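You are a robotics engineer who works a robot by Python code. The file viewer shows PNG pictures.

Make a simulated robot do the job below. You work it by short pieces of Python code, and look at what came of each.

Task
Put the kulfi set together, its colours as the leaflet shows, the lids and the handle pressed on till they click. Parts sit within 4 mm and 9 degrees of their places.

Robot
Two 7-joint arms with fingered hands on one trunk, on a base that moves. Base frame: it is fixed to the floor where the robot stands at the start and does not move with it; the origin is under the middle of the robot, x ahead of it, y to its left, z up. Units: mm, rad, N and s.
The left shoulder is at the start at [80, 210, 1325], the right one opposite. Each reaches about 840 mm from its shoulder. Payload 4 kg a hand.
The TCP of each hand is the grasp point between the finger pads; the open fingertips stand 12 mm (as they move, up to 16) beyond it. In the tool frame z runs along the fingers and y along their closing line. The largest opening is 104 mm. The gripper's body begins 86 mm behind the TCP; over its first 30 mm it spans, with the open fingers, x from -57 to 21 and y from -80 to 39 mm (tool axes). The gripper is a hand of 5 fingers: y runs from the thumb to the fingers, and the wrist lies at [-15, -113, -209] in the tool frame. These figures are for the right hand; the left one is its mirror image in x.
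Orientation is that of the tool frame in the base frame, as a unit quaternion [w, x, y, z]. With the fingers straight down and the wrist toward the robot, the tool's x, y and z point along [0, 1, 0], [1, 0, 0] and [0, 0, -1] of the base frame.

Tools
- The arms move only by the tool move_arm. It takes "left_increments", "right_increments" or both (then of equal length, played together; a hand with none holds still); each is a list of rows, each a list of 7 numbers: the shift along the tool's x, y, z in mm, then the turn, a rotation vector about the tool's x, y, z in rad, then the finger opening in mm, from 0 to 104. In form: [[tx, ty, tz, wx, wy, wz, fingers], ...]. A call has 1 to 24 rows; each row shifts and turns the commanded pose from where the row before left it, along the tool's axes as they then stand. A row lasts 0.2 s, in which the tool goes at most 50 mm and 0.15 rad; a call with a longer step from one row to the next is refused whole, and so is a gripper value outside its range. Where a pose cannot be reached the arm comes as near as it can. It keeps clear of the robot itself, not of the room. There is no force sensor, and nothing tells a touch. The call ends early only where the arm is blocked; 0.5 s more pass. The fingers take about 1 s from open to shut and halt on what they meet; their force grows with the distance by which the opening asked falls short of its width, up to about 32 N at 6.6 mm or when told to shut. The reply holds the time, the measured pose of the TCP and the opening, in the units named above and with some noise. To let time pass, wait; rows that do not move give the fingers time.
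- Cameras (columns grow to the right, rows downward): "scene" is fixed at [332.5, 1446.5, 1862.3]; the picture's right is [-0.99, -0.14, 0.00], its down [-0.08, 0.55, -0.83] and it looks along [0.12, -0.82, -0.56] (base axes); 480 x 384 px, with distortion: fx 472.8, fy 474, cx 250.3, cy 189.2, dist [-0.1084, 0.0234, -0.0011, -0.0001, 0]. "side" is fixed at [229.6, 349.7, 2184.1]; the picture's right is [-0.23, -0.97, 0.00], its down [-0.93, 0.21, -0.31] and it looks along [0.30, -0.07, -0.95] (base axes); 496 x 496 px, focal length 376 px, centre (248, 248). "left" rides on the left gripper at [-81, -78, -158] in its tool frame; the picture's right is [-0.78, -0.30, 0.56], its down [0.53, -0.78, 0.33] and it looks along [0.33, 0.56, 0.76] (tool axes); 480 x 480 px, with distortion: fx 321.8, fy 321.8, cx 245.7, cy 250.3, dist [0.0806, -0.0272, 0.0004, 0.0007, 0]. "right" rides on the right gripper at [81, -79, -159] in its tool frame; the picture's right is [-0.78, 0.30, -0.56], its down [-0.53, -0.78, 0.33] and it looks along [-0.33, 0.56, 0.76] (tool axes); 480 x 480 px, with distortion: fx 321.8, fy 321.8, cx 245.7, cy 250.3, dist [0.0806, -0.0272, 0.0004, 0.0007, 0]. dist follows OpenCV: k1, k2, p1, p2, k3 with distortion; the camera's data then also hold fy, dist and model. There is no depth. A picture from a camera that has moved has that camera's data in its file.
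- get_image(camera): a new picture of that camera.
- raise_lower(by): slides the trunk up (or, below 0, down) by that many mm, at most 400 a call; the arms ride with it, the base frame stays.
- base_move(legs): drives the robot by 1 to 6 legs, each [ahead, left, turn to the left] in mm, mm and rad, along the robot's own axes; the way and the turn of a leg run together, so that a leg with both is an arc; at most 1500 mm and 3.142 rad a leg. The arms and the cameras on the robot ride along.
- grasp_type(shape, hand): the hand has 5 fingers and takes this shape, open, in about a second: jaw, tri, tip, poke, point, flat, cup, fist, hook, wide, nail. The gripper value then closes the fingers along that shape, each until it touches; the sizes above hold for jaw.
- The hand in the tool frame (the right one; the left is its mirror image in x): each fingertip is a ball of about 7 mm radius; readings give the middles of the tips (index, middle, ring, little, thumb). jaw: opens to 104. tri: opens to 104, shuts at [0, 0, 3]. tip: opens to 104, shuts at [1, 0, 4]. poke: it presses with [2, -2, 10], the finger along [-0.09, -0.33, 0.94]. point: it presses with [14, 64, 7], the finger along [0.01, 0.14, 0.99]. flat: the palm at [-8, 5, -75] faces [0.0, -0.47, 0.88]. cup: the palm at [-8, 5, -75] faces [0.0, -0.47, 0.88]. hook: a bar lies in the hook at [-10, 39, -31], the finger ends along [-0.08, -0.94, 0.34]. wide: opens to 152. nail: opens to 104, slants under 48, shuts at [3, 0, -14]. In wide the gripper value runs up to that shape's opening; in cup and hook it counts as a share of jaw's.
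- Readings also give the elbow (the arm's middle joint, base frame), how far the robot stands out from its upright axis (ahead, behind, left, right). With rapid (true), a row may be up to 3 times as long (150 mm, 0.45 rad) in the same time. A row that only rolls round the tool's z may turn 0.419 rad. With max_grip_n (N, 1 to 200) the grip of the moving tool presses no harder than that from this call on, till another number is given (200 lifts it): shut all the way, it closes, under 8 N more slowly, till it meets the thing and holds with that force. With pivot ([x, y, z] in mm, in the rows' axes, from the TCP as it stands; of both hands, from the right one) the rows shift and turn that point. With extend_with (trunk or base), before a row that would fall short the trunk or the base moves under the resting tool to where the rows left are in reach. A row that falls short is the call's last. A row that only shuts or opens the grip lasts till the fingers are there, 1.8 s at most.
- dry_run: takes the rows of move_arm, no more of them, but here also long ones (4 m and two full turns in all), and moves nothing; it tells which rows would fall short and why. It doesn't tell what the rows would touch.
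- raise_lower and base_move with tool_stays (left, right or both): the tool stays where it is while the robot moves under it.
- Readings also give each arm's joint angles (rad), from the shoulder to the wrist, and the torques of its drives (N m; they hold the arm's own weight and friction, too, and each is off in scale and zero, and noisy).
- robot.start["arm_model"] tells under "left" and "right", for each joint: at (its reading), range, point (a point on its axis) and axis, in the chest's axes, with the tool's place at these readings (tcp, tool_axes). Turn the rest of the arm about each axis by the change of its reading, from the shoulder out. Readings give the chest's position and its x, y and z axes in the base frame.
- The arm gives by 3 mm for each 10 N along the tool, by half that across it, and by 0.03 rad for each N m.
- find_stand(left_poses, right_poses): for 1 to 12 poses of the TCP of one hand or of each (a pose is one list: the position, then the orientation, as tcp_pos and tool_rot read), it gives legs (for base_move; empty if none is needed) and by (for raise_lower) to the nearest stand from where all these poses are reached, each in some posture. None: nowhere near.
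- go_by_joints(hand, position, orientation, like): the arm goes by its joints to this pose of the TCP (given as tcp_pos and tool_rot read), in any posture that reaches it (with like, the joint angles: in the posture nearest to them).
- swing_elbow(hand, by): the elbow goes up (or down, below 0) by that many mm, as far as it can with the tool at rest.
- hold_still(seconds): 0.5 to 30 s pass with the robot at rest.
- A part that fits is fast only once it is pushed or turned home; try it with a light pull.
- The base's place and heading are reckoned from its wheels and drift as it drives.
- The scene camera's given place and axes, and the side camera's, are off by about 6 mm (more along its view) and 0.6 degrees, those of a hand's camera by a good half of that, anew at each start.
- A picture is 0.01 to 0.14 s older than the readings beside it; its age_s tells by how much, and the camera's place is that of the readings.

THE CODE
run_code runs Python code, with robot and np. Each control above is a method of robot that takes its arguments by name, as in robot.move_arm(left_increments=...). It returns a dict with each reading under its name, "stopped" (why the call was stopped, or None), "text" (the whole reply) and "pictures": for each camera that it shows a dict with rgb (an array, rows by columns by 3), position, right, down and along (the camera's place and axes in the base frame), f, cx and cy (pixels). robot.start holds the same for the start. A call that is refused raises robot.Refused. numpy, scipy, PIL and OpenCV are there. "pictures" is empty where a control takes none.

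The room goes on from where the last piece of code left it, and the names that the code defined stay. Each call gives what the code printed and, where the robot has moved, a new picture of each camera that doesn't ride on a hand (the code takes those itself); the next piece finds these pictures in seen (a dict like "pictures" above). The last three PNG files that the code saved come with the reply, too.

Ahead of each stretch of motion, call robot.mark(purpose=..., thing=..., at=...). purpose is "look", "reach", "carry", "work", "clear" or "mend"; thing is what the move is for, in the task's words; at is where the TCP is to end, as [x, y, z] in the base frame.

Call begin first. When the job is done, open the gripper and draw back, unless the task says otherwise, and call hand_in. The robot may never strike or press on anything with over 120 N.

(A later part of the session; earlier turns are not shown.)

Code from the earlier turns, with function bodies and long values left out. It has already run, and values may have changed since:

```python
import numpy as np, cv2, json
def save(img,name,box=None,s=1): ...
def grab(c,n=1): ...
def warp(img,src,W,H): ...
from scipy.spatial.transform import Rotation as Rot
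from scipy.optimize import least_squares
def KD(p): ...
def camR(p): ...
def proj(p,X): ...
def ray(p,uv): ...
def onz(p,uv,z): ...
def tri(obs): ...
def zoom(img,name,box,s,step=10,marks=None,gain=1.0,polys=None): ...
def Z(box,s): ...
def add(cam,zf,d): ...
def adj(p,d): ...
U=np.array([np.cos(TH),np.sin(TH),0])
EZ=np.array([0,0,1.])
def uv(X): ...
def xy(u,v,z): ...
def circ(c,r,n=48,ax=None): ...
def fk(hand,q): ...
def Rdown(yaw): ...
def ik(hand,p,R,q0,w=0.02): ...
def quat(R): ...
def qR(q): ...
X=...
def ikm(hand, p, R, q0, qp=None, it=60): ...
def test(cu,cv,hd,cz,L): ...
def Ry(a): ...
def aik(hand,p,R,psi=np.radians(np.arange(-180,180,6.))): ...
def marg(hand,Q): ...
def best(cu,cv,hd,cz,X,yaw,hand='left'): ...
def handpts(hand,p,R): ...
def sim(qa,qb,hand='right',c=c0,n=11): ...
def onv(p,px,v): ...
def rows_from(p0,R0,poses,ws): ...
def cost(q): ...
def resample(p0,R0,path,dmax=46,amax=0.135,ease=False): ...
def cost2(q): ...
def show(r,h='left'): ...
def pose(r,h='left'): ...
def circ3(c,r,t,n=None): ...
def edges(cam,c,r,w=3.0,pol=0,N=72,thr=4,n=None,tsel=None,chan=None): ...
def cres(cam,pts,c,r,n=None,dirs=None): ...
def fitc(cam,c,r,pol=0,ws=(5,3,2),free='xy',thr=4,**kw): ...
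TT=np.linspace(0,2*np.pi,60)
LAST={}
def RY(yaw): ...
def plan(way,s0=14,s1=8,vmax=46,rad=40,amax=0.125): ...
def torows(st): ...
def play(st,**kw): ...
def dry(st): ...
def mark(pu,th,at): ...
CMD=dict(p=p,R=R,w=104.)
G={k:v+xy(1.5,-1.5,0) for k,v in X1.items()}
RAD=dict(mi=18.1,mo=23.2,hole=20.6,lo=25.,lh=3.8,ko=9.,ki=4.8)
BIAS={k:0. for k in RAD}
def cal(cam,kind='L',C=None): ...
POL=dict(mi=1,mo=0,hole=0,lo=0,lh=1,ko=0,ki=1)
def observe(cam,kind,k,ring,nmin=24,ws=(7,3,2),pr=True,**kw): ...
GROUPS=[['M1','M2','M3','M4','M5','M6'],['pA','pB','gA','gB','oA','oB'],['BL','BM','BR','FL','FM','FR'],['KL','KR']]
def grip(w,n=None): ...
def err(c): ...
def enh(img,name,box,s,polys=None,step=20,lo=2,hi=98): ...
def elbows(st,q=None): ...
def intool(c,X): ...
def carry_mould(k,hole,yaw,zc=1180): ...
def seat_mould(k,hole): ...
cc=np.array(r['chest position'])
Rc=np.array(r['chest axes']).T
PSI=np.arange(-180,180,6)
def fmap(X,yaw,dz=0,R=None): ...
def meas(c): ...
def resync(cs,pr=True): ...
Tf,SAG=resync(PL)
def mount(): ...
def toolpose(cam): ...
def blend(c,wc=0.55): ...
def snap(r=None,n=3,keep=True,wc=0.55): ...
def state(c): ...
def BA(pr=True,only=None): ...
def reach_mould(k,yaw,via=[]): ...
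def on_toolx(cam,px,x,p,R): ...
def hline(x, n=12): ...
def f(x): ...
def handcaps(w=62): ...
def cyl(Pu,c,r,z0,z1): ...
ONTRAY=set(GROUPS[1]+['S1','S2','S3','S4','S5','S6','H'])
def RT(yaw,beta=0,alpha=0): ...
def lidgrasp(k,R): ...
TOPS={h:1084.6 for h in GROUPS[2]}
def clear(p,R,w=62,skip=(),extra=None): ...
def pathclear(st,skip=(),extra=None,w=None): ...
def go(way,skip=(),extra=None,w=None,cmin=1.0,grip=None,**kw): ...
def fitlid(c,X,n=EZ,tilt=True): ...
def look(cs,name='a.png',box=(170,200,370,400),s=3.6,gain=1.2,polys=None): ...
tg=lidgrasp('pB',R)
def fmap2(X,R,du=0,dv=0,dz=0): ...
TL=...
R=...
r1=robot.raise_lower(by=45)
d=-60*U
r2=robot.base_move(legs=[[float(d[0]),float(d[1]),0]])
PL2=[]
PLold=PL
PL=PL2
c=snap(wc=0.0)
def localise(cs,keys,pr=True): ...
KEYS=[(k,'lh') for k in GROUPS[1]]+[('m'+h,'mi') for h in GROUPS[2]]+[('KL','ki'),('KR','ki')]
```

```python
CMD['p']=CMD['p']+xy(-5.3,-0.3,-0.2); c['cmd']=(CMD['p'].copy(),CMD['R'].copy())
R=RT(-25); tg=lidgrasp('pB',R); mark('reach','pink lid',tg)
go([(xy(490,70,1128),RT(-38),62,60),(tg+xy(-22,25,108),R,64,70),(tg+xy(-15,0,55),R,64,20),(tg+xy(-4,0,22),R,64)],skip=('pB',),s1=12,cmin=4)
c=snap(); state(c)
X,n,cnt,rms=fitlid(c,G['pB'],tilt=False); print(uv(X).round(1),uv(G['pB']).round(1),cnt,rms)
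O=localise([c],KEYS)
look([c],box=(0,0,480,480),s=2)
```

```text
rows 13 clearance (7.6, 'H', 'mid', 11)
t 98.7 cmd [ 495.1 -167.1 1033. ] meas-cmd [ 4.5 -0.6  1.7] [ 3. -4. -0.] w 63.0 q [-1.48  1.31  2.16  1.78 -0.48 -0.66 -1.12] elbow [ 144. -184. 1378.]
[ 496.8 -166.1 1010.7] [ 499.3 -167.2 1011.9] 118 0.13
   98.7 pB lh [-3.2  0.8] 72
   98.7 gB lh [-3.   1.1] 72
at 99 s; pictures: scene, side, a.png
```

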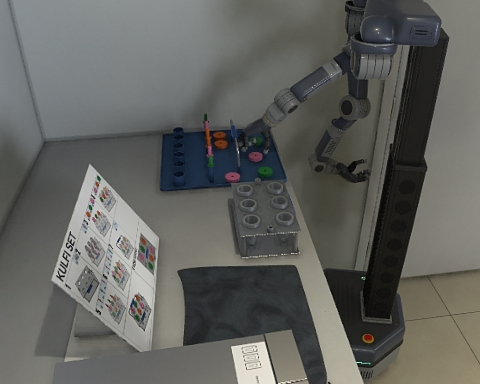

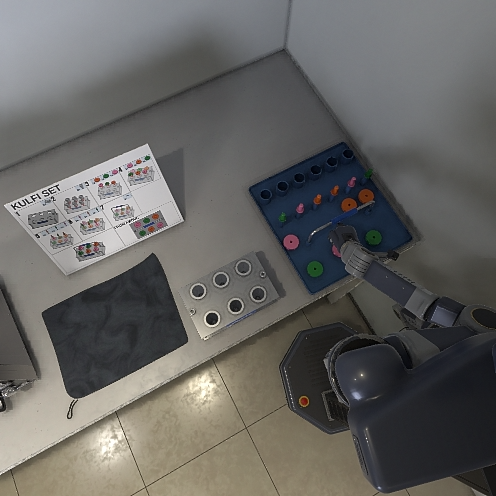

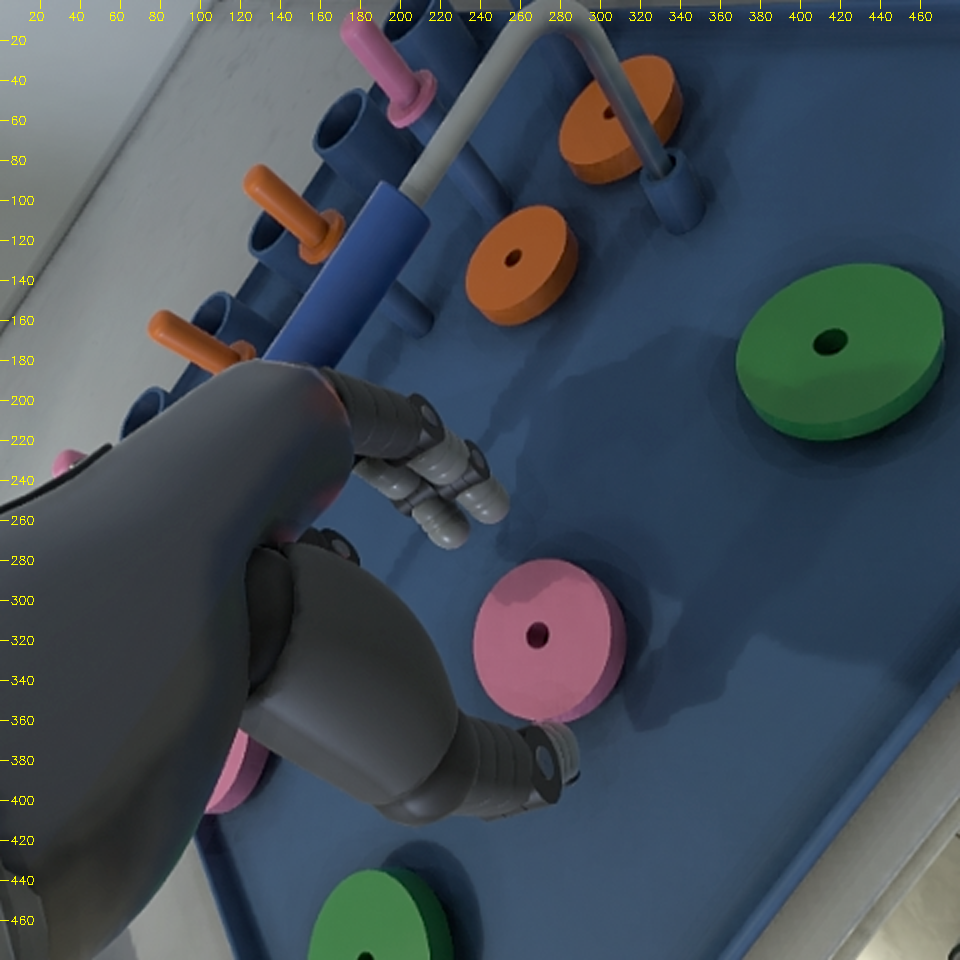

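```python
def shiftcmd(d):
    CMD['p']=CMD['p']+d
shiftcmd(xy(4.5,-0.5,1.2)); c['cmd']=(CMD['p'].copy(),CMD['R'].copy()); blend(c)
def incmd(c,X): return c['cmd'][0]+c['cmd'][1]@Rot.from_rotvec(SAG).as_matrix()@intool(c,X)
X,n,cnt,rms=fitlid(c,G['pB'],tilt=False); Xc=incmd(c,X); print(uv(Xc).round(1))
R=CMD['R']; tg=Xc+[0,0,-4.5]-R@[0,0.3,3.6]
mark('reach','pink lid',tg)
go([(tg+[0,0,9],R,62,4),(tg,R,60)],skip=('pB',),s0=8,s1=5)
c1=snap(keep=False); state(c1); X,n,cnt,rms=fitlid(c1,G['pB'],tilt=False); print('lid in tool',intool(c1,X).round(2),cnt,rms)
r=grip(0,32); c2=snap(keep=False); state(c2); print(r['left_fingertips'])
X,n,cnt,rms=fitlid(c2,X); print('lid in tool',intool(c2,X).round(2),'n',np.degrees(uv(n))[:2].round(1),cnt,rms)
look([c1,c2])
```

```text
[ 499.2 -166.3 1011.2]
  rows 3 clearance (9.7, 'H', 'mid', 0)
t 99.8 cmd [ 498.9 -166.2 1010.3] meas-cmd [-0.4 -0.3 -0.9] [ 2. -2. -1.] w 59.7 q [-1.48  1.23  2.18  1.73 -0.41 -0.64 -1.12] elbow [ 144. -178. 1355.]
lid in tool [ 0.17  0.27 -2.21] 101 0.15
t 101.3 cmd [ 498.9 -166.2 1010.3] meas-cmd [-0.3 -0.3 -0.8] [ 1. -2. -1.] w 35.8 q [-1.48  1.23  2.18  1.73 -0.41 -0.64 -1.12] elbow [ 144. -178. 1355.]
[[-9.4, 26.6, 4.1], [9.7, 26.8, 4.0], [25.4, -6.5, -59.5], [35.5, -8.2, -65.7], [0.0, -29.2, 3.2]]
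lid in tool [ 0.44  0.54 -3.02] n [-0.1 -0.7] 77 0.2
at 101 s; pictures: scene, side, a.png
```

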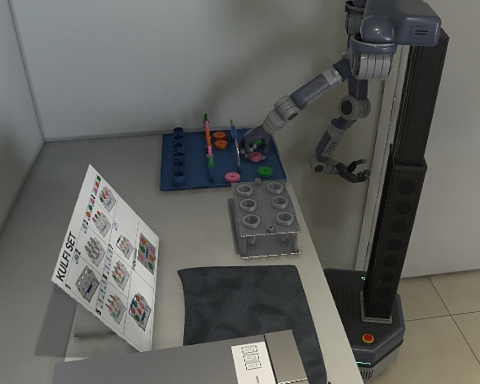

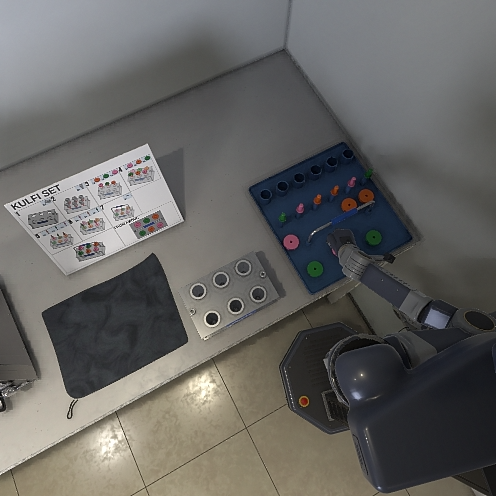

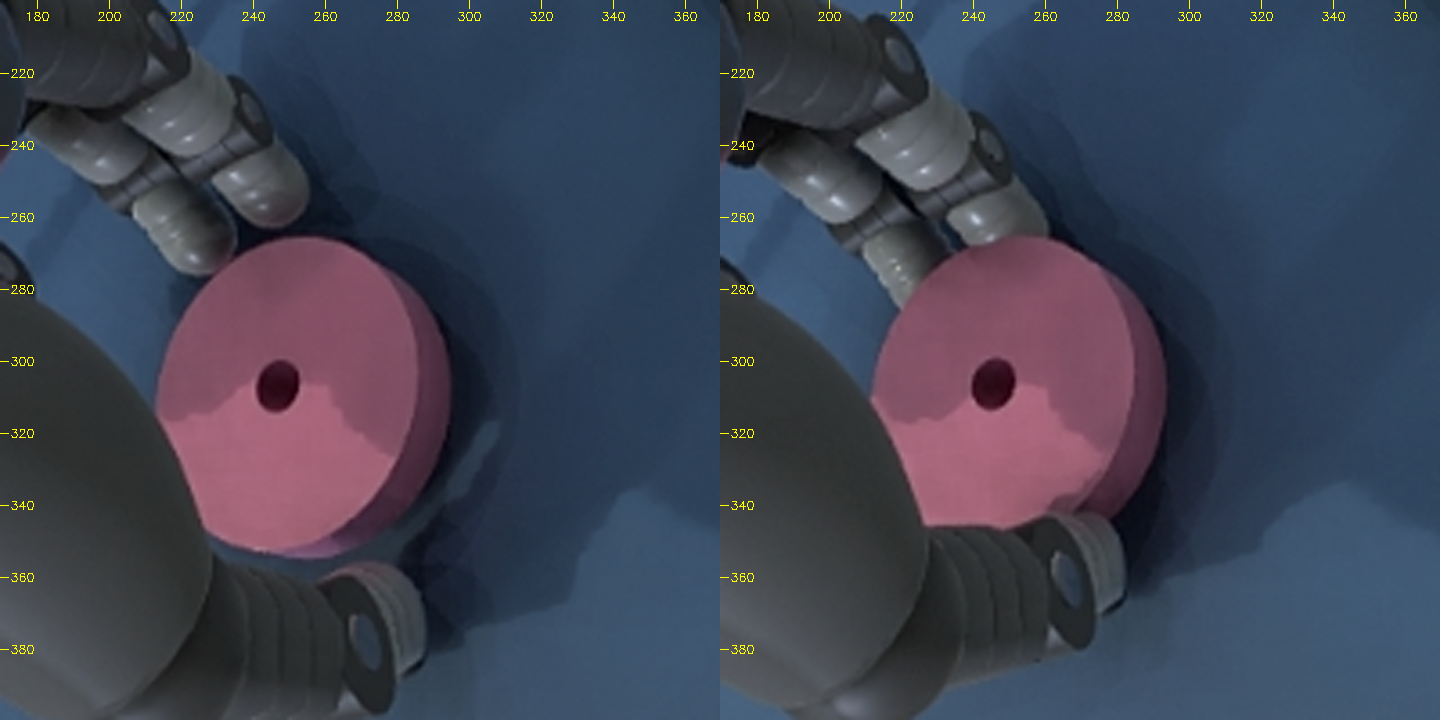

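```python
ONTRAY.discard('pB')
LIDX=(np.array([[21*np.cos(a),21*np.sin(a),z] for a in np.linspace(0,6.28,16) for z in (1,6)]),np.full(32,4.5))
p0=CMD['p'].copy(); R=RT(-10); hv=G['mBL']+[0,0,43]
mark('carry','pink lid',G['mBL']+[0,0,8])
go([(p0+xy(-2,0,22),CMD['R'],0,12),(p0+xy(-22,20,112),CMD['R'],0,60),(xy(505,80,1135),RT(-22),0,80),(hv+[0,0,8],R,0,20),(hv,R,0)],w=46,extra=LIDX,s0=10,s1=10,cmin=4)
c=snap(); state(c)
def fitrim(c,X,free='xy',occ=None):
    """a mould's rim (inner and outer edge together), or None"""
    q=cal(c); X=np.array(X,float)
    for w in (5,3,2):
        pi_=edges(q,X,RAD['mi'],w,0,N=120,thr=1.5); po=edges(q,X,RAD['mo'],w,0,N=120,thr=1.5)
        if occ is not None:
            pi_=pi_[~occ[np.round(pi_[:,1]).astype(int),np.round(pi_[:,0]).astype(int)]]; po=po[~occ[np.round(po[:,1]).astype(int),np.round(po[:,0]).astype(int)]]
        if len(pi_)<8 or len(po)<8: return None
        di,do=ray(q,pi_),ray(q,po)
        un=lambda x: np.r_[x[:2],x[2] if 'z' in free else X[2]]
        s=least_squares(lambda x:np.r_[cres(q,None,un(x),RAD['mi'],dirs=di)-BIAS['mi'],cres(q,None,un(x),RAD['mo'],dirs=do)-BIAS['mo']],X if 'z' in free else X[:2],loss='cauchy',f_scale=0.3); X=un(s.x)
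    ok=np.abs(s.fun)<0.6
    return dict(c=X,n=int(ok.sum()),of=len(ok),rms=round(float(np.sqrt(np.mean(s.fun[ok]**2))),2),pts=np.vstack([pi_,po])[ok])
HANDM=np.zeros((480,480),np.uint8)
cv2.fillPoly(HANDM,[np.array([(0,250),(120,176),(170,180),(225,198),(245,222),(263,252),(262,270),(225,290),(213,300),(226,344),(275,338),(286,355),(284,378),(255,392),(205,406),(185,400),(122,365),(90,440),(55,480),(0,480)],np.int32)],1)
def occmask(c,X=None,n=EZ):
    m=HANDM.copy()
    if X is not None:
        q=cal(c); pts=np.vstack([proj(q,circ3(X-n*dz,rr,TT,n)) for dz,rr in [(0,26),(10.5,26),(16,19)]])
        cv2.fillConvexPoly(m,cv2.convexHull(np.round(pts).astype(np.int32)),1)
    return m>0
def hover_measure(c,h,guess=(0.3,0.4,-2.5),Rrel=np.eye(3)):
    p,Rr=toolpose(c); X,n,cnt,rms=fitlid(c,p+Rr@np.array(guess)); print('lid in tool',intool(c,X).round(2),'tilt deg',np.degrees(uv(n))[:2].round(1),cnt,rms)
    occ=occmask(c,X,n); out={}; pl=[proj(cal(c),circ3(X,25,TT,n))]; mk=[]
    for k in GROUPS[2]:
        if TOPS[k]>1090: continue
        f1=fitrim(c,G['m'+k],occ=occ)
        if f1 and f1['n']>50:
            f2=fitrim(c,f1['c'],'xyz',occ); out[k]=f1
            print('  ',k,uv(f1['c']).round(2),'d',uv(f1['c']-G['m'+k])[:2].round(1),f1['n'],f1['of'],f1['rms'],'free z',uv(f2['c']).round(1)); pl+=[proj(cal(c),circ3(f1['c'],rr,TT)) for rr in (18.5,24)]
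    return X,n,out,pl
X,n,out,pl=hover_measure(c,'BL')
look([c,c],box=(180,150,440,450),s=2.8,polys=[None,pl])
```

```text
rows 17 clearance (8.5, 'H', 'mid', 2)
t 105.9 cmd [ 575.8  304.8 1127.6] meas-cmd [-3.8  0.7 -0.6] [ 5. -3.  5.] w 34.8 q [ 0.11  1.1   1.57  1.72 -0.45 -1.71 -1.65] elbow [ 472.   41. 1308.]
lid in tool [ 0.85  0.69 -2.74] tilt deg [-0.1 -0.3] 72 0.19
   BL [ 576.94  303.93 1084.63] d [ 1.1 -0.9] 104 107 0.16 free z [ 577.1  304.  1084.2]
   BM [ 576.05  228.5  1084.63] d [ 1.1 -0.8] 240 240 0.09 free z [ 576.   228.5 1084.7]
   BR [ 577.16  151.61 1084.63] d [ 1.  -0.7] 100 101 0.07 free z [ 577.1  151.6 1084.7]
   FL [ 484.43  304.05 1084.64] d [ 1.3 -0.4] 99 102 0.15 free z [ 484.5  304.2 1084.1]
   FM [ 485.03  226.24 1084.65] d [ 1.3 -1.2] 57 57 0.07 free z [ 485.   226.2 1084.8]
at 106 s; pictures: scene, side, a.png
```

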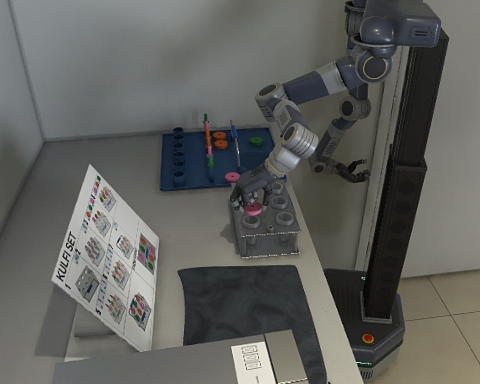

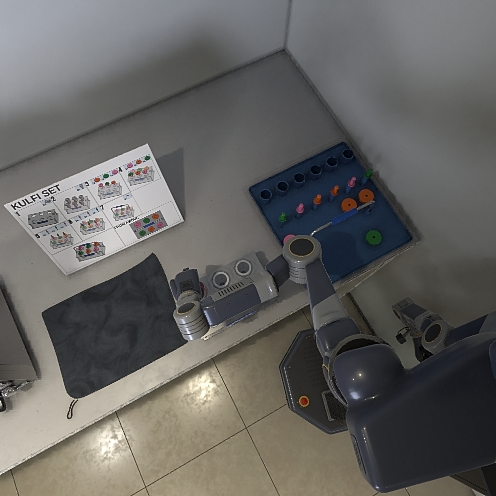

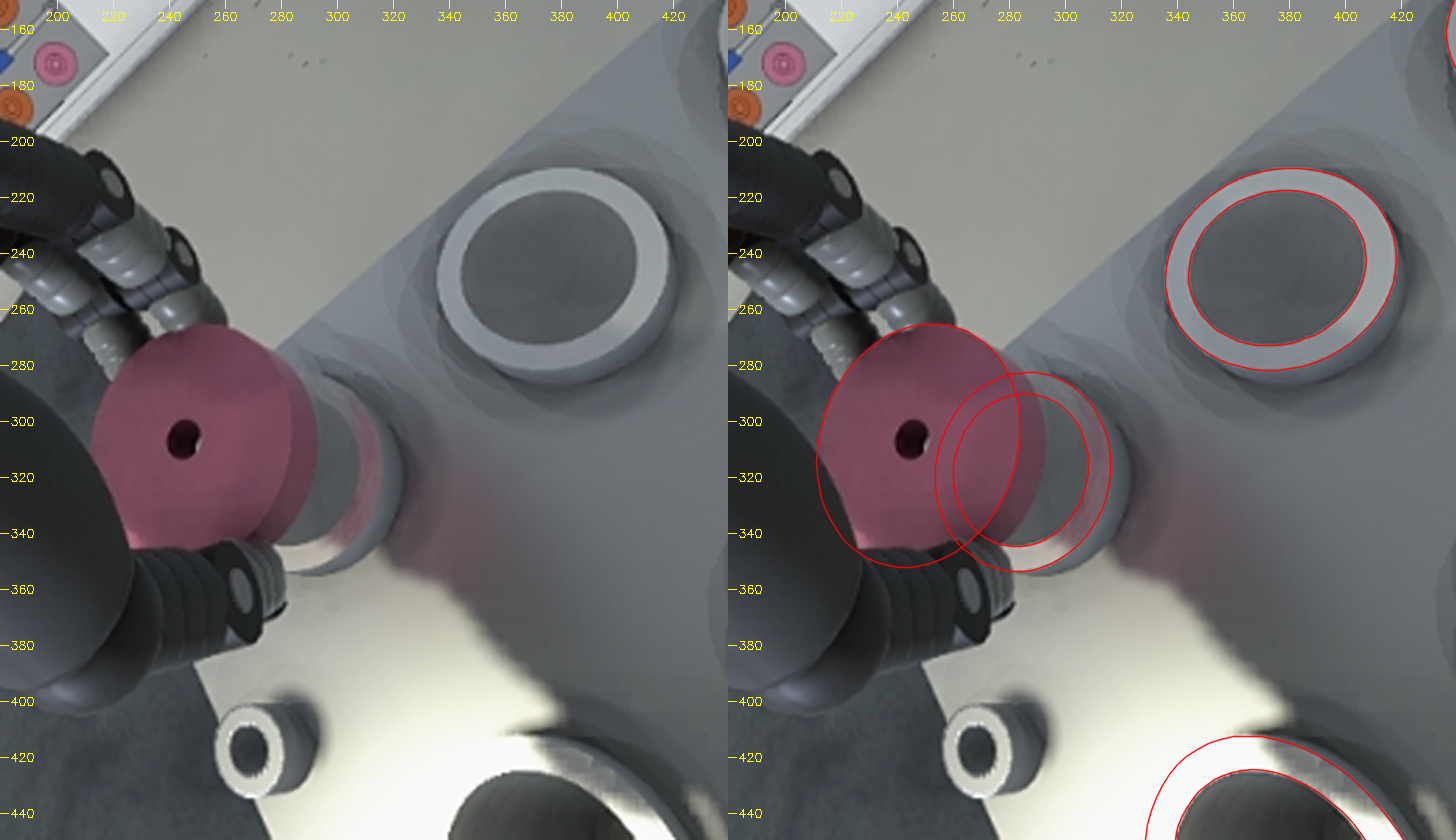

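```python
REF={k:v['c'].copy() for k,v in out.items()}
d=out['BL']['c']+[0,0,18.5]-X; print(uv(d).round(2))
tg=CMD['p']+d
go([(tg+[0,0,12],CMD['R'],0,6),(tg,CMD['R'],0)],w=46,skip=('BL',),s0=8,s1=4)
c=snap(keep=False); state(c)
def relto(c,h,guess=(0.6,0.6,-2.7),pr=True):
    """lid in the hand against where its mould is, by the neighbours seen in the same picture"""
    p,Rr=toolpose(c); X,n,cnt,rms=fitlid(c,p+Rr@np.array(guess)); occ=occmask(c,X,n); ds=[];ws=[]
    for k in REF:
        if k==h: continue
        if k in GROUPS[2] and TOPS[k]<1090:
            f1=fitrim(c,REF[k],occ=occ)
            if f1 and f1['n']>90:
                f2=fitrim(c,f1['c'],'xyz',occ); ds.append(f2['c']-REF[k]); ws.append(f2['n']**2)
    dm=np.average(ds,0,ws); rel=X-(REF[h]+dm)
    if pr: print('lid in tool',intool(c,X).round(2),'tilt',np.degrees(uv(n))[:2].round(1),cnt,rms,'| lid - mould',uv(rel).round(2),'refs',uv(np.array(ds)).round(1).tolist())
    return rel,X,n
rel,X,n=relto(c,'BL')
look([c],box=(180,150,440,450),s=3.5)
```

```text
[  2.01  -1.89 -26.97]
  rows 3 clearance (16.2, 'stand', 'tip', 2)
t 107.0 cmd [ 577.8  302.9 1100.7] meas-cmd [-1.7  0.7 -1.1] [ 5. -2.  2.] w 34.8 q [ 0.1   1.05  1.61  1.67 -0.4  -1.65 -1.66] elbow [ 464.   37. 1295.]
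lid in tool [ 0.64  0.71 -2.78] tilt [-0.1 -0.2] 70 0.18 | lid - mould [ 1.8  -0.52 18.33] refs [[-0.9, 0.3, 0.0], [-0.8, 0.2, -0.2]]
at 107 s; pictures: scene, side, a.png
```

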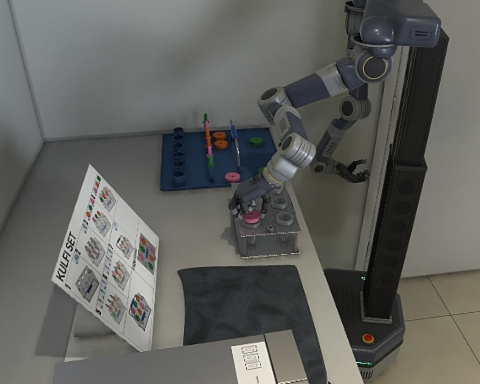

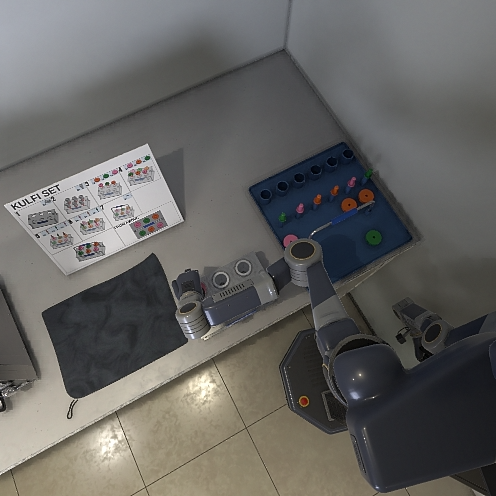

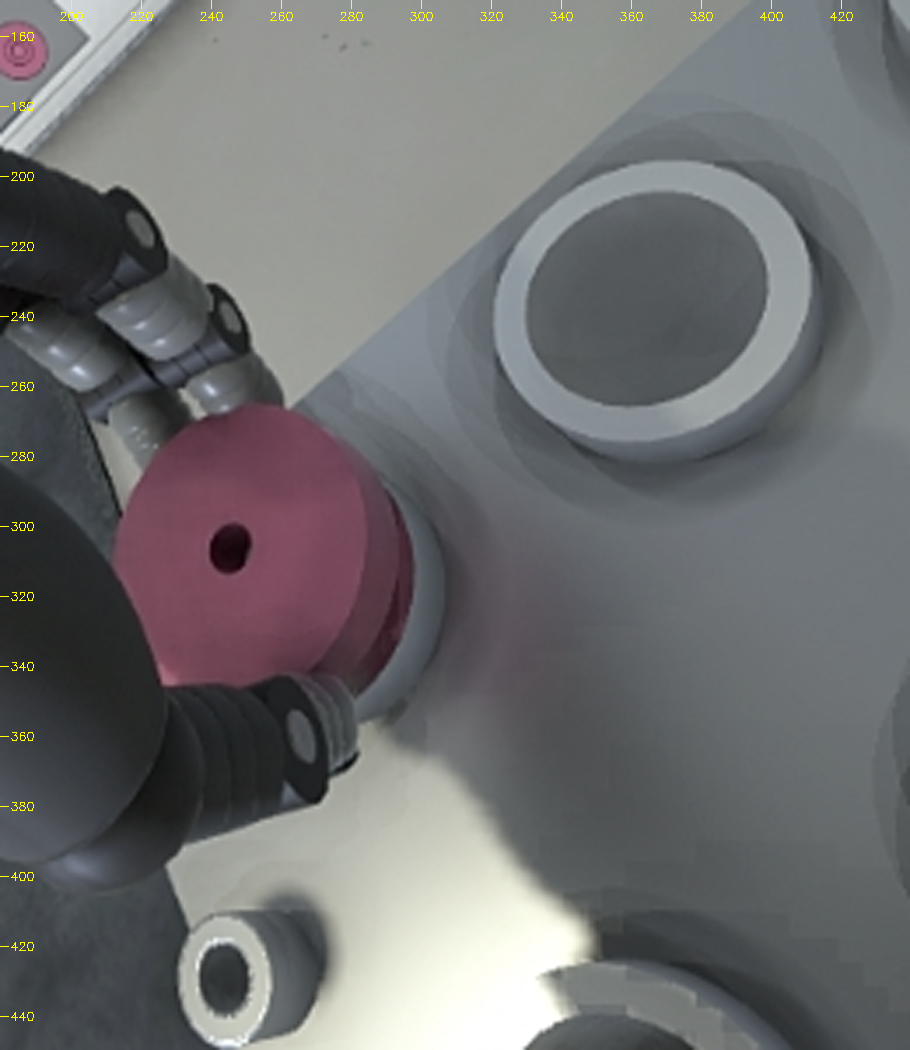

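```python
def steps(ds,w=None,**kw):
    p=CMD['p'].copy(); st=[]
    for d in ds: p=p+np.array(d,float); st.append((p,CMD['R'],CMD['w'] if w is None else w))
    return play(st,**kw)
mark('carry','pink lid',CMD['p']+[0,0,-7])
steps([-rel*[1,1,0]+[0,0,-1],[0,0,-2.5],[0,0,-3]])
c=snap(keep=False); state(c); rel,X,n=relto(c,'BL'); print(c['r']['left_joint torques'])
look([c],box=(180,150,440,450),s=3.5)
```

```text
t 108.0 cmd [ 576.   303.4 1094.2] meas-cmd [-1.5  1.   0.4] [ 5. -3.  4.] w 34.7 q [ 0.1   1.04  1.62  1.67 -0.39 -1.64 -1.66] elbow [ 461.   38. 1292.]
lid in tool [ 0.68  0.77 -2.68] tilt [-0.2 -0.1] 69 0.17 | lid - mould [ 0.14  0.05 12.39] refs [[-0.9, 0.4, 0.0], [-0.8, 0.4, -0.1]]
[-0.28, 10.13, -3.97, 2.49, 0.75, 0.11, 0.11]
at 108 s; pictures: scene, side, a.png
```

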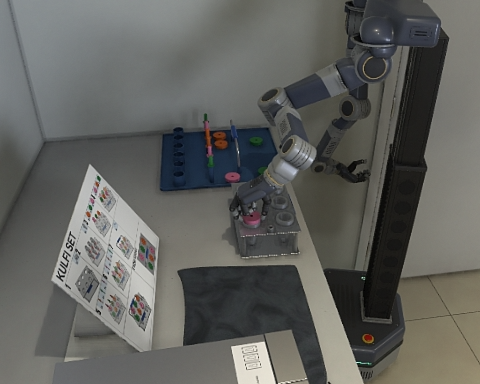

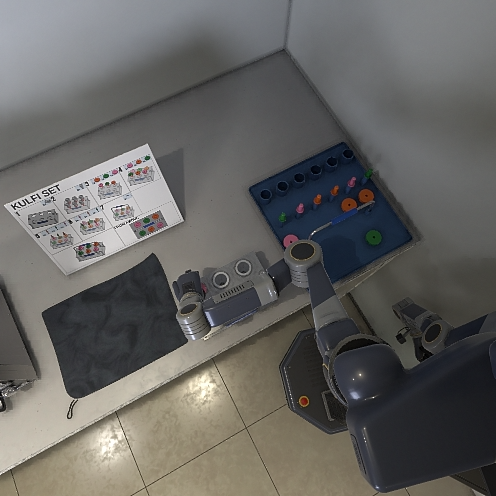

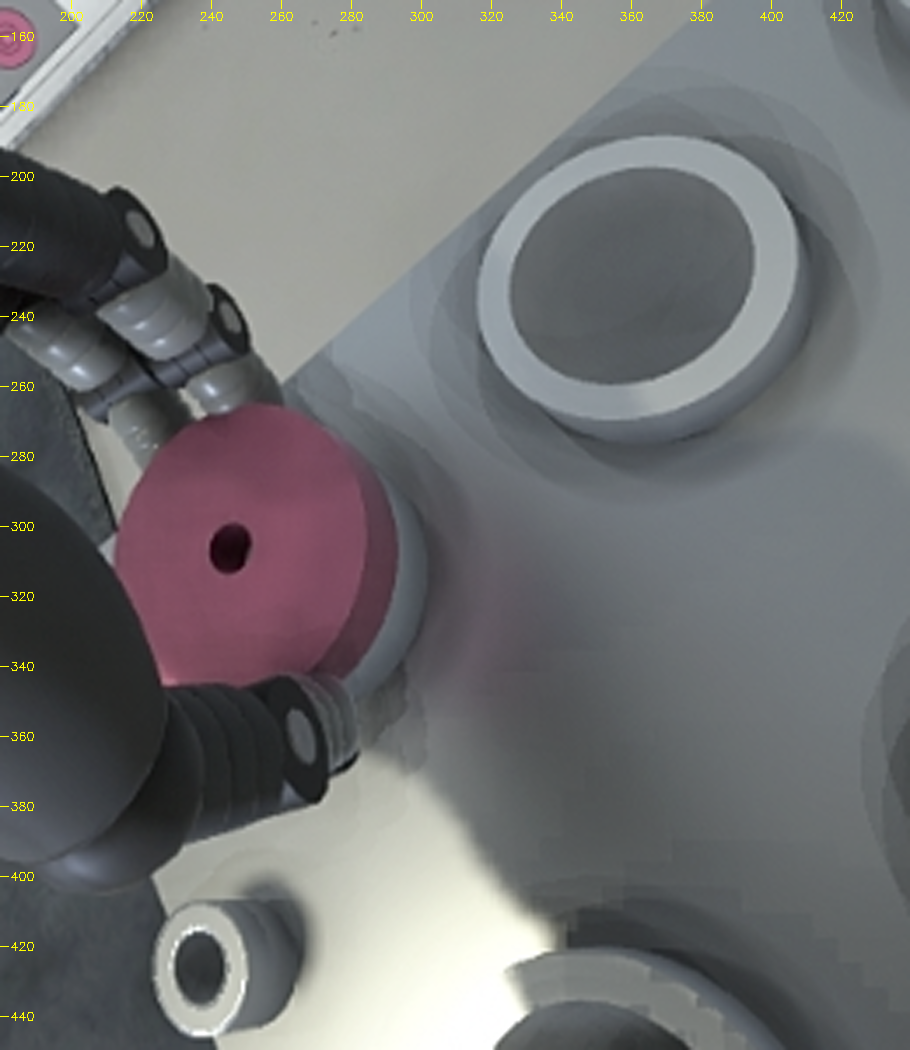

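```python
mark('work','pink lid',CMD['p']+[0,0,-2])
steps([[0,0,-2],[0,0,-2],[0,0,-2]])
c=snap(keep=False,wc=0); state(c); rel,X,n=relto(c,'BL'); print(c['r']['left_joint torques'],c['r']['left_fingertips'])
look([c],box=(180,150,440,450),s=3.5)
```

```text
t 108.9 cmd [ 576.   303.4 1088.2] meas-cmd [-2.1  1.8  3.2] [ 9. -5.  4.] w 35.0 q [ 0.09  1.04  1.64  1.66 -0.39 -1.62 -1.67] elbow [ 461.   36. 1293.]
lid in tool [ 0.37  0.38 -4.27] tilt [0.6 0.2] 72 0.16 | lid - mould [-0.47 -0.44 11.55] refs [[-2.2, 2.0, -0.5], [-2.0, 2.0, -0.8]]
[-0.79, 7.43, -1.9, 0.82, -0.01, -0.04, 0.02] [[-9.5, 26.1, 3.5], [7.5, 26.6, 2.9], [24.7, -4.4, -65.6], [37.4, -4.9, -70.0], [0.0, -29.2, 3.2]]
at 109 s; pictures: scene, side, a.png
```

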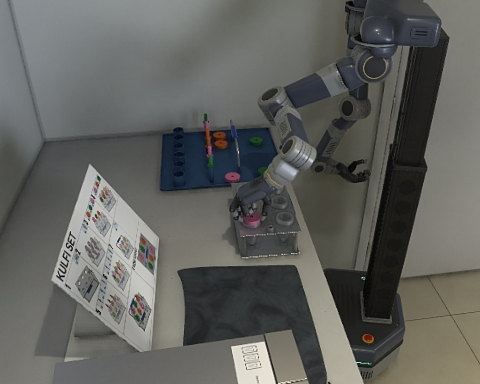

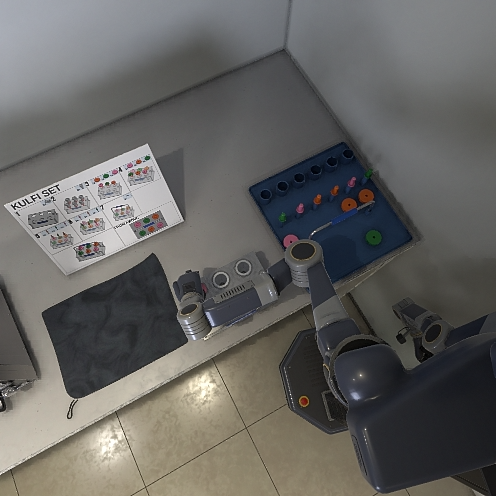

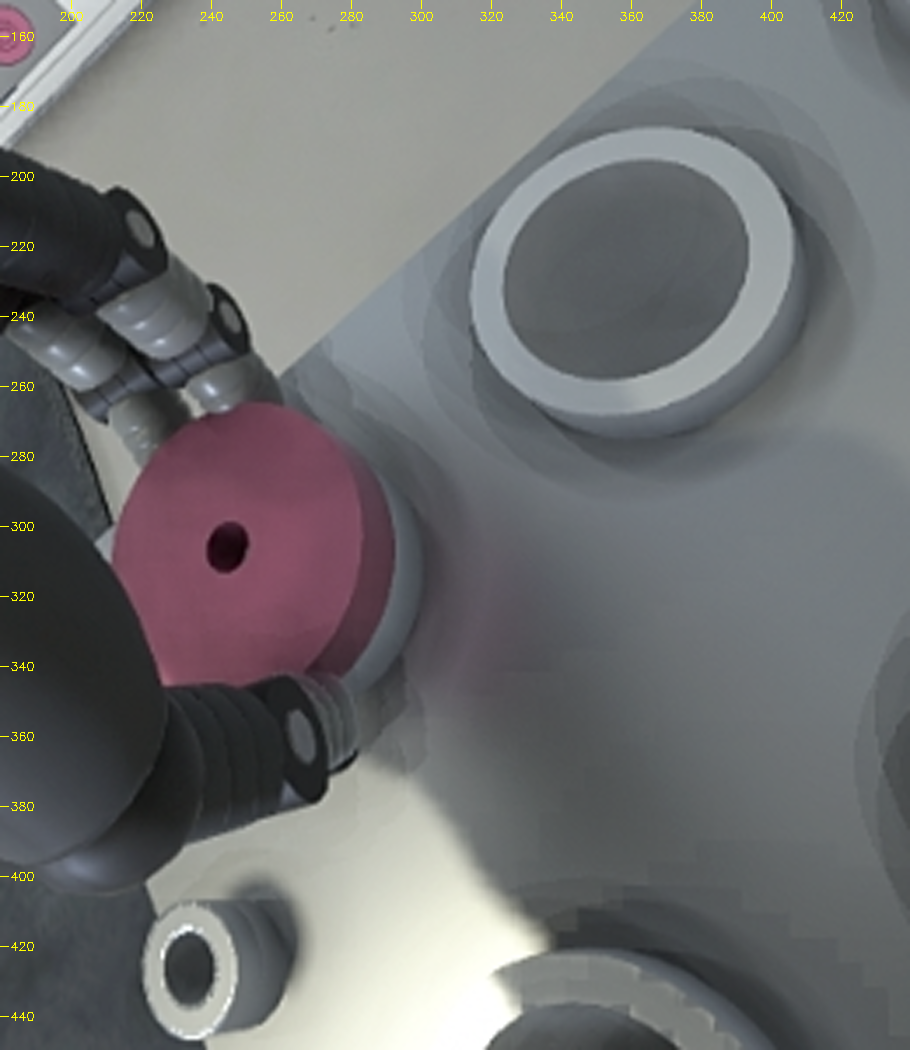

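```python
def thick(c,X,n=EZ,h0=10.5):
    q=cal(c); v=(q['position']-X); a0=np.arctan2(v[1],v[0])
    sel=lambda t:np.abs((t-a0+np.pi)%(2*np.pi)-np.pi)<0.75
    pts=edges(q,X-n*h0,25,2.5,0,N=240,thr=2,n=n,tsel=sel); d=ray(q,pts)
    s=least_squares(lambda x:cres(q,None,X-n*x[0],25,n,d),[h0],loss='cauchy',f_scale=0.3); return s.x[0].round(2),len(pts),np.round(np.std(s.fun),2)
for cc_,k in [(PLold[-1],'gA'),(PLold[-1],'pA'),(PL[0],'gA'),(PL[0],'pB'),(PL[1],'gB'),(PL[1],'pB')]:
    X_,n_,cnt,rms=fitlid(cc_,G[k],tilt=False); print(k,uv(X_).round(1),thick(cc_,X_))
p,Rr=toolpose(PL[2]); X_,n_,cnt,rms=fitlid(PL[2],p+Rr@[.8,.7,-2.7]); print(thick(PL[2],X_,n_))
X_,n_,cnt,rms=fitlid(PL[1],G['oA'],tilt=False); print('oA',uv(X_).round(1),cnt,rms,thick(PL[1],X_))
enh(c['rgb'],'a.png',(255,260,325,360),12);
```

```text
gA [ 480.9  -58.4 1011.5] (np.float64(11.12), 57, np.float64(0.06))
pA [ 597.3  -36.2 1011.4] (np.float64(11.18), 57, np.float64(0.07))
gA [ 481.   -58.8 1010.3] (np.float64(11.18), 57, np.float64(0.07))
pB [ 500.1 -168.1 1010.6] (np.float64(11.16), 58, np.float64(0.06))
gB [ 480.3 -285.3 1011.4] (np.float64(11.14), 57, np.float64(0.08))
pB [ 499.2 -166.4 1011.4] (np.float64(11.18), 57, np.float64(0.06))
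(np.float64(11.06), 54, np.float64(0.17))
oA [ 617.8 -276.6 1011. ] 116 0.1 (np.float64(11.15), 58, np.float64(0.07))
at 109 s; pictures: a.png
```

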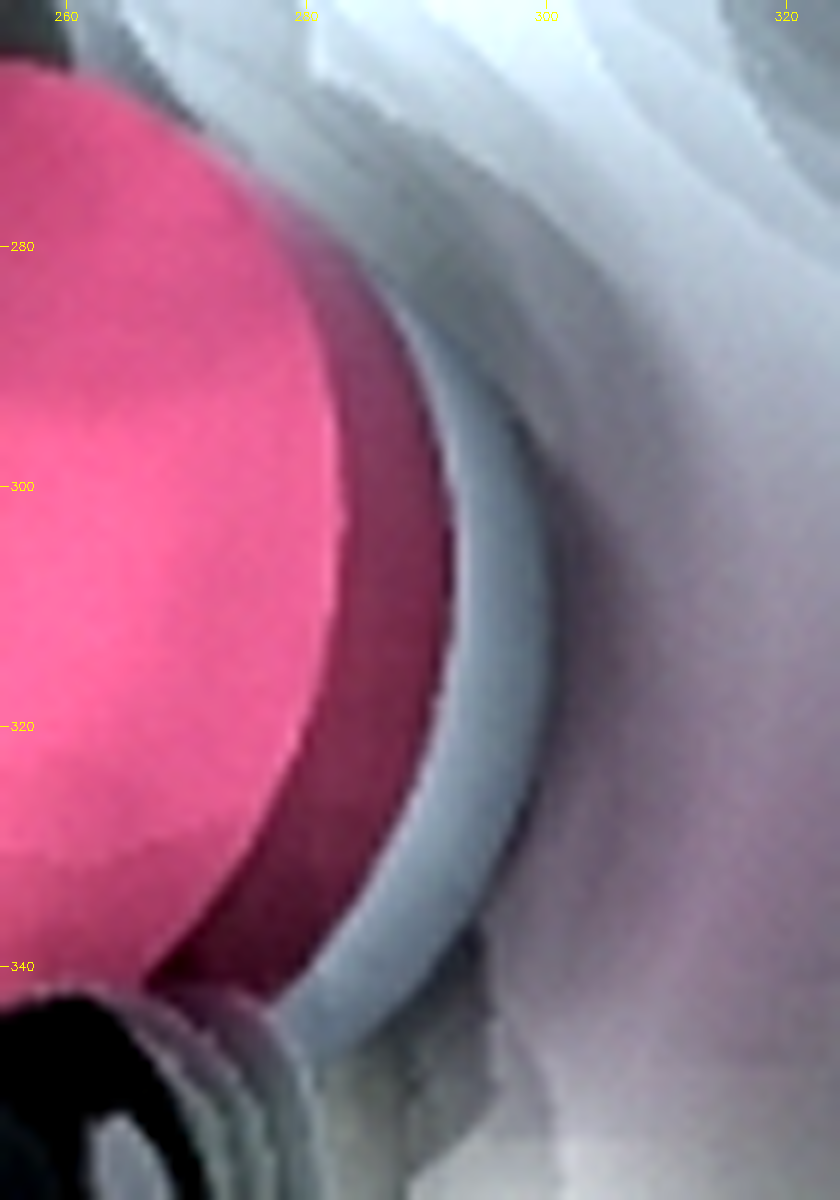

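```python
steps([[0,0,-2],[0,0,-2],[0,0,-1]])
c=snap(keep=False,wc=0); state(c); rel,X,n=relto(c,'BL',guess=(0.3,0.3,-5)); print(c['r']['left_joint torques'],c['r']['left_fingertips'])
look([c],box=(180,150,440,450),s=3.5)
```

```text
t 109.7 cmd [ 576.   303.4 1083.2] meas-cmd [-1.6  1.5  8. ] [14. -9.  4.] w 35.6 q [ 0.09  1.04  1.64  1.66 -0.38 -1.62 -1.67] elbow [ 461.   37. 1291.]
lid in tool [ 0.82  0.58 -4.38] tilt [0.2 0.1] 74 0.2 | lid - mould [ 0.06 -0.25 10.74] refs [[-1.9, 1.9, 0.2], [-1.9, 1.9, 0.1]]
[-1.04, 4.07, 0.79, -0.41, -0.93, 0.02, 0.09] [[-9.5, 26.1, 3.5], [7.5, 26.6, 2.9], [24.7, -4.4, -65.6], [37.4, -4.9, -70.0], [0.0, -29.2, 3.2]]
at 110 s; pictures: scene, side, a.png
```

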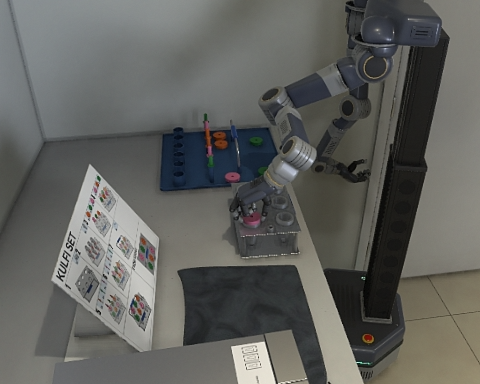

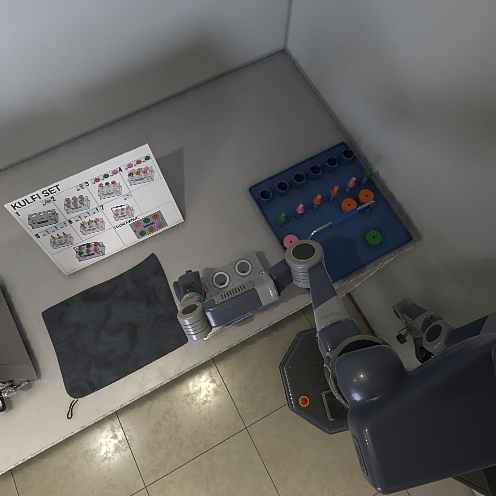

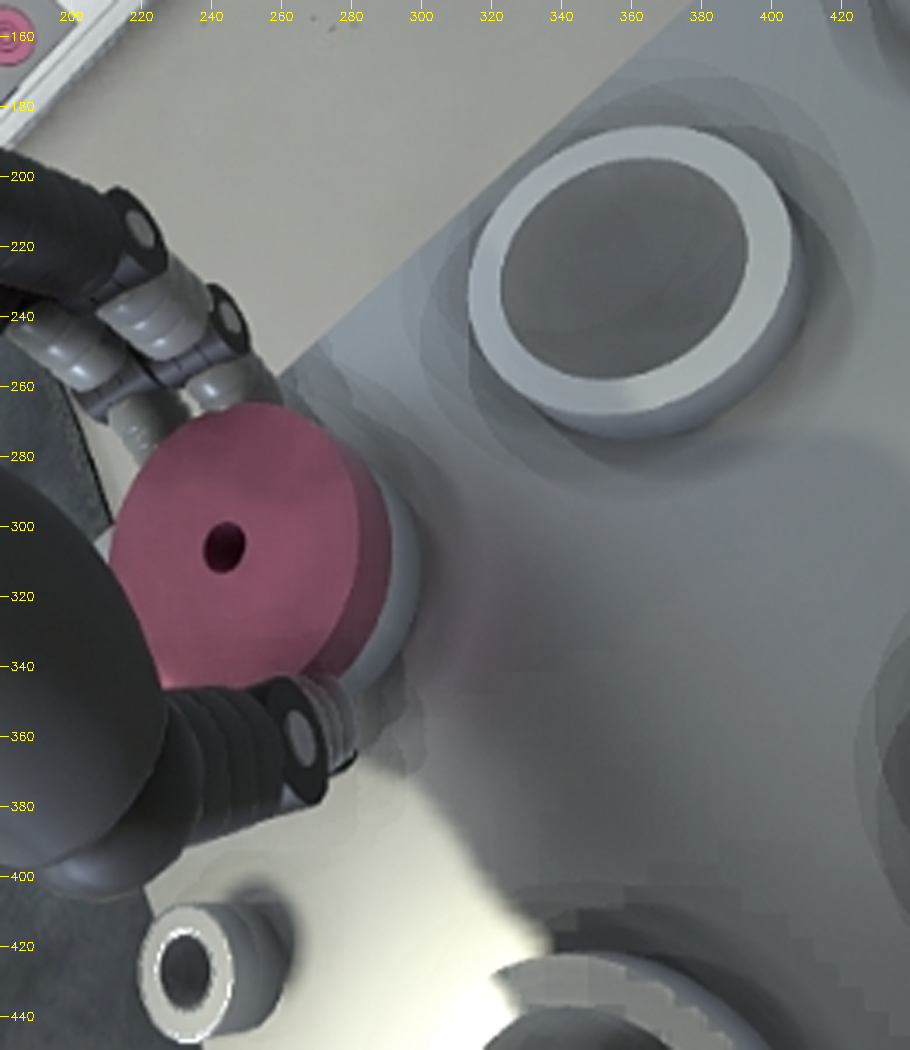

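```python
cp=c
mark('work','pink lid, light pull',CMD['p']+[0,0,15])
steps([[0,0,6],[0,0,5],[0,0,4]])
c=snap(keep=False); state(c); rel,X,n=relto(c,'BL',guess=(0.6,0.5,-4))
look([cp,c],box=(200,240,340,380),s=5)
```

```text
t 110.7 cmd [ 576.   303.4 1098.2] meas-cmd [-0.8 -0.4 -2. ] [ 7. -3.  4.] w 35.1 q [ 0.09  1.04  1.62  1.67 -0.39 -1.64 -1.66] elbow [ 462.   36. 1294.]
lid in tool [-0.03  0.25 -3.59] tilt [ 0.5 -0.6] 71 0.21 | lid - mould [ 0.48 -1.73 15.14] refs [[-1.6, 1.0, 1.1], [-1.5, 0.9, 0.9]]
at 111 s; pictures: scene, side, a.png
```

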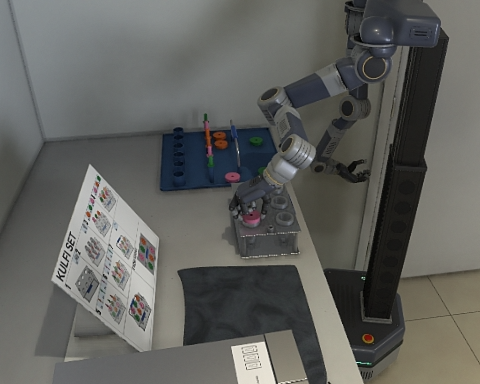

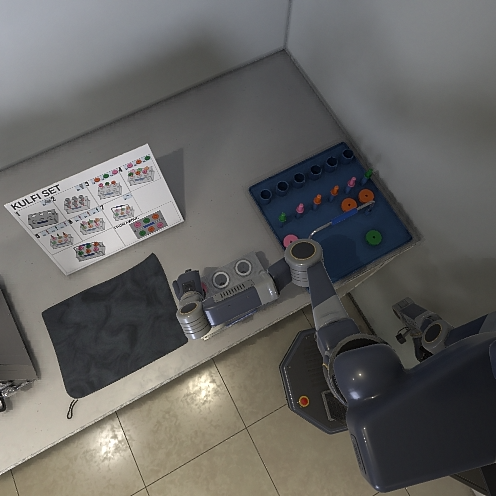

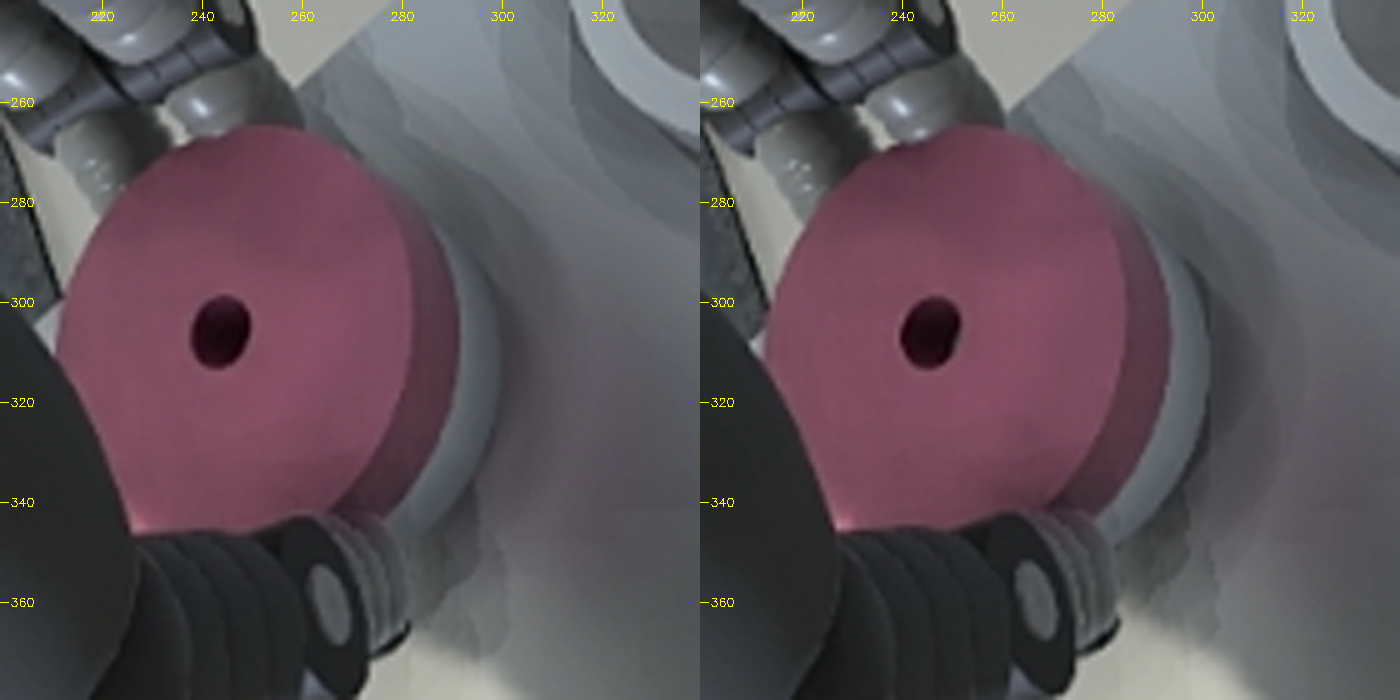

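```python
mark('clear','pink lid',CMD['p']+[0,0,-4.5])
steps([[0,0,-2.5]-rel*[.5,.5,0],[0,0,-2]]); r=grip(62)
c=snap(); state(c); TOPS['BL']=1095.6
X,n,cnt,rms=fitlid(c,X-[0,0,4]); print('lid BL',uv(X).round(2),np.degrees(uv(n))[:2].round(1),cnt,rms)
f1=fitrim(c,G['mBM'],'xyz',occmask(c)); print('BM',uv(f1['c']).round(2))
LIDS={'BL':(X,c)}
def reach_lid(k,R,way,h,name,cmin=3,w=62,last=(0,0,22)):
    tg=lidgrasp(k,R); mark('reach',name,tg)
    go([(CMD['p']+[0,0,42],CMD['R'],62,28)]+[(tg+xy(*d),R_ if R_ is not None else R,w,rad) for d,R_,rad in way]+[(tg+xy(*last),R,w)],skip=(k,h),s0=12,s1=12,cmin=cmin)
    c=snap(); state(c); X,n,cnt,rms=fitlid(c,G[k],tilt=False); print('lid',uv(X).round(1),'map',uv(G[k]).round(1),cnt,rms)
    return c,incmd(c,X)
def close_lid(k,Xc,w=60,cmin=1,depth=4.0,mid=9):
    R=CMD['R']; tg=Xc+[0,0,-depth]-R@[0,0.3,3.6]
    go([(tg+[0,0,mid],R,w,4),(tg,R,w)],skip=(k,),s0=8,s1=5,cmin=cmin)
    c1=snap(keep=False); state(c1); X,n,cnt,rms=fitlid(c1,G[k],tilt=False); d=intool(c1,X); print('lid in tool',d.round(2),cnt,rms)
    assert abs(d[0])<3.5 and abs(d[1])<3
    r=grip(0,32); c2=snap(keep=False); X,n,cnt,rms=fitlid(c2,X); print('held: w',r['left_width'],'lid in tool',intool(c2,X).round(2),'tilt',np.degrees(uv(n))[:2].round(1),cnt,rms)
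    ONTRAY.discard(k); return c1,c2,intool(c2,X)
c0_,Xc=reach_lid('gA',RT(-20),[((25,130,125),RT(-18),70),((0,10,100),None,60)],'BL','green lid')
c1,c2,dl=close_lid('gA',Xc)
look([c,c1,c2],s=2.5)
```

```text
t 112.9 cmd [ 575.8  304.3 1093.7] meas-cmd [-1.4 -0.3 -1.1] [ 7. -4.  4.] w 62.5 q [ 0.09  1.04  1.63  1.66 -0.39 -1.63 -1.66] elbow [ 463.   35. 1290.]
lid BL [ 575.68  304.23 1095.67] [ 0.3 -0.2] 95 0.17
BM [ 574.98  229.72 1085.23]
  rows 14 clearance (15.9, 'stand', 'tip', 0)
t 116.7 cmd [ 480.   -58.1 1033. ] meas-cmd [ 1.6 -0.6 -0.3] [ 3. -3.  4.] w 62.4 q [-1.42  1.22  2.3   2.03 -0.17 -0.88 -1.38] elbow [ 164. -184. 1354.]
Traceback (most recent call last):
  File "code55", line 20, in <module>
    c0_,Xc=reach_lid('gA',RT(-20),[((25,130,125),RT(-18),70),((0,10,100),None,60)],'BL','green lid')
           ~~~~~~~~~^^^^^^^^^^^^^^^^^^^^^^^^^^^^^^^^^^^^^^^^^^^^^^^^^^^^^^^^^^^^^^^^^^^^^^^^^^^^^^^^
  File "code55", line 11, in reach_lid
    c=snap(); state(c); X,n,cnt,rms=fitlid(c,G[k],tilt=False); print('lid',uv(X).round(1),'map',uv(G[k]).round(1),cnt,rms)
                                    ~~~~~~^^^^^^^^^^^^^^^^^^^
  File "code42", line 38, in fitlid
    f0=fitc(q,X,RAD['lh'],pol=1,ws=(6,3,2),n=n); X=f0['c']
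                                                   ~~^^^^^
TypeError: 'NoneType' object is not subscriptable
at 117 s; pictures: scene, side
```

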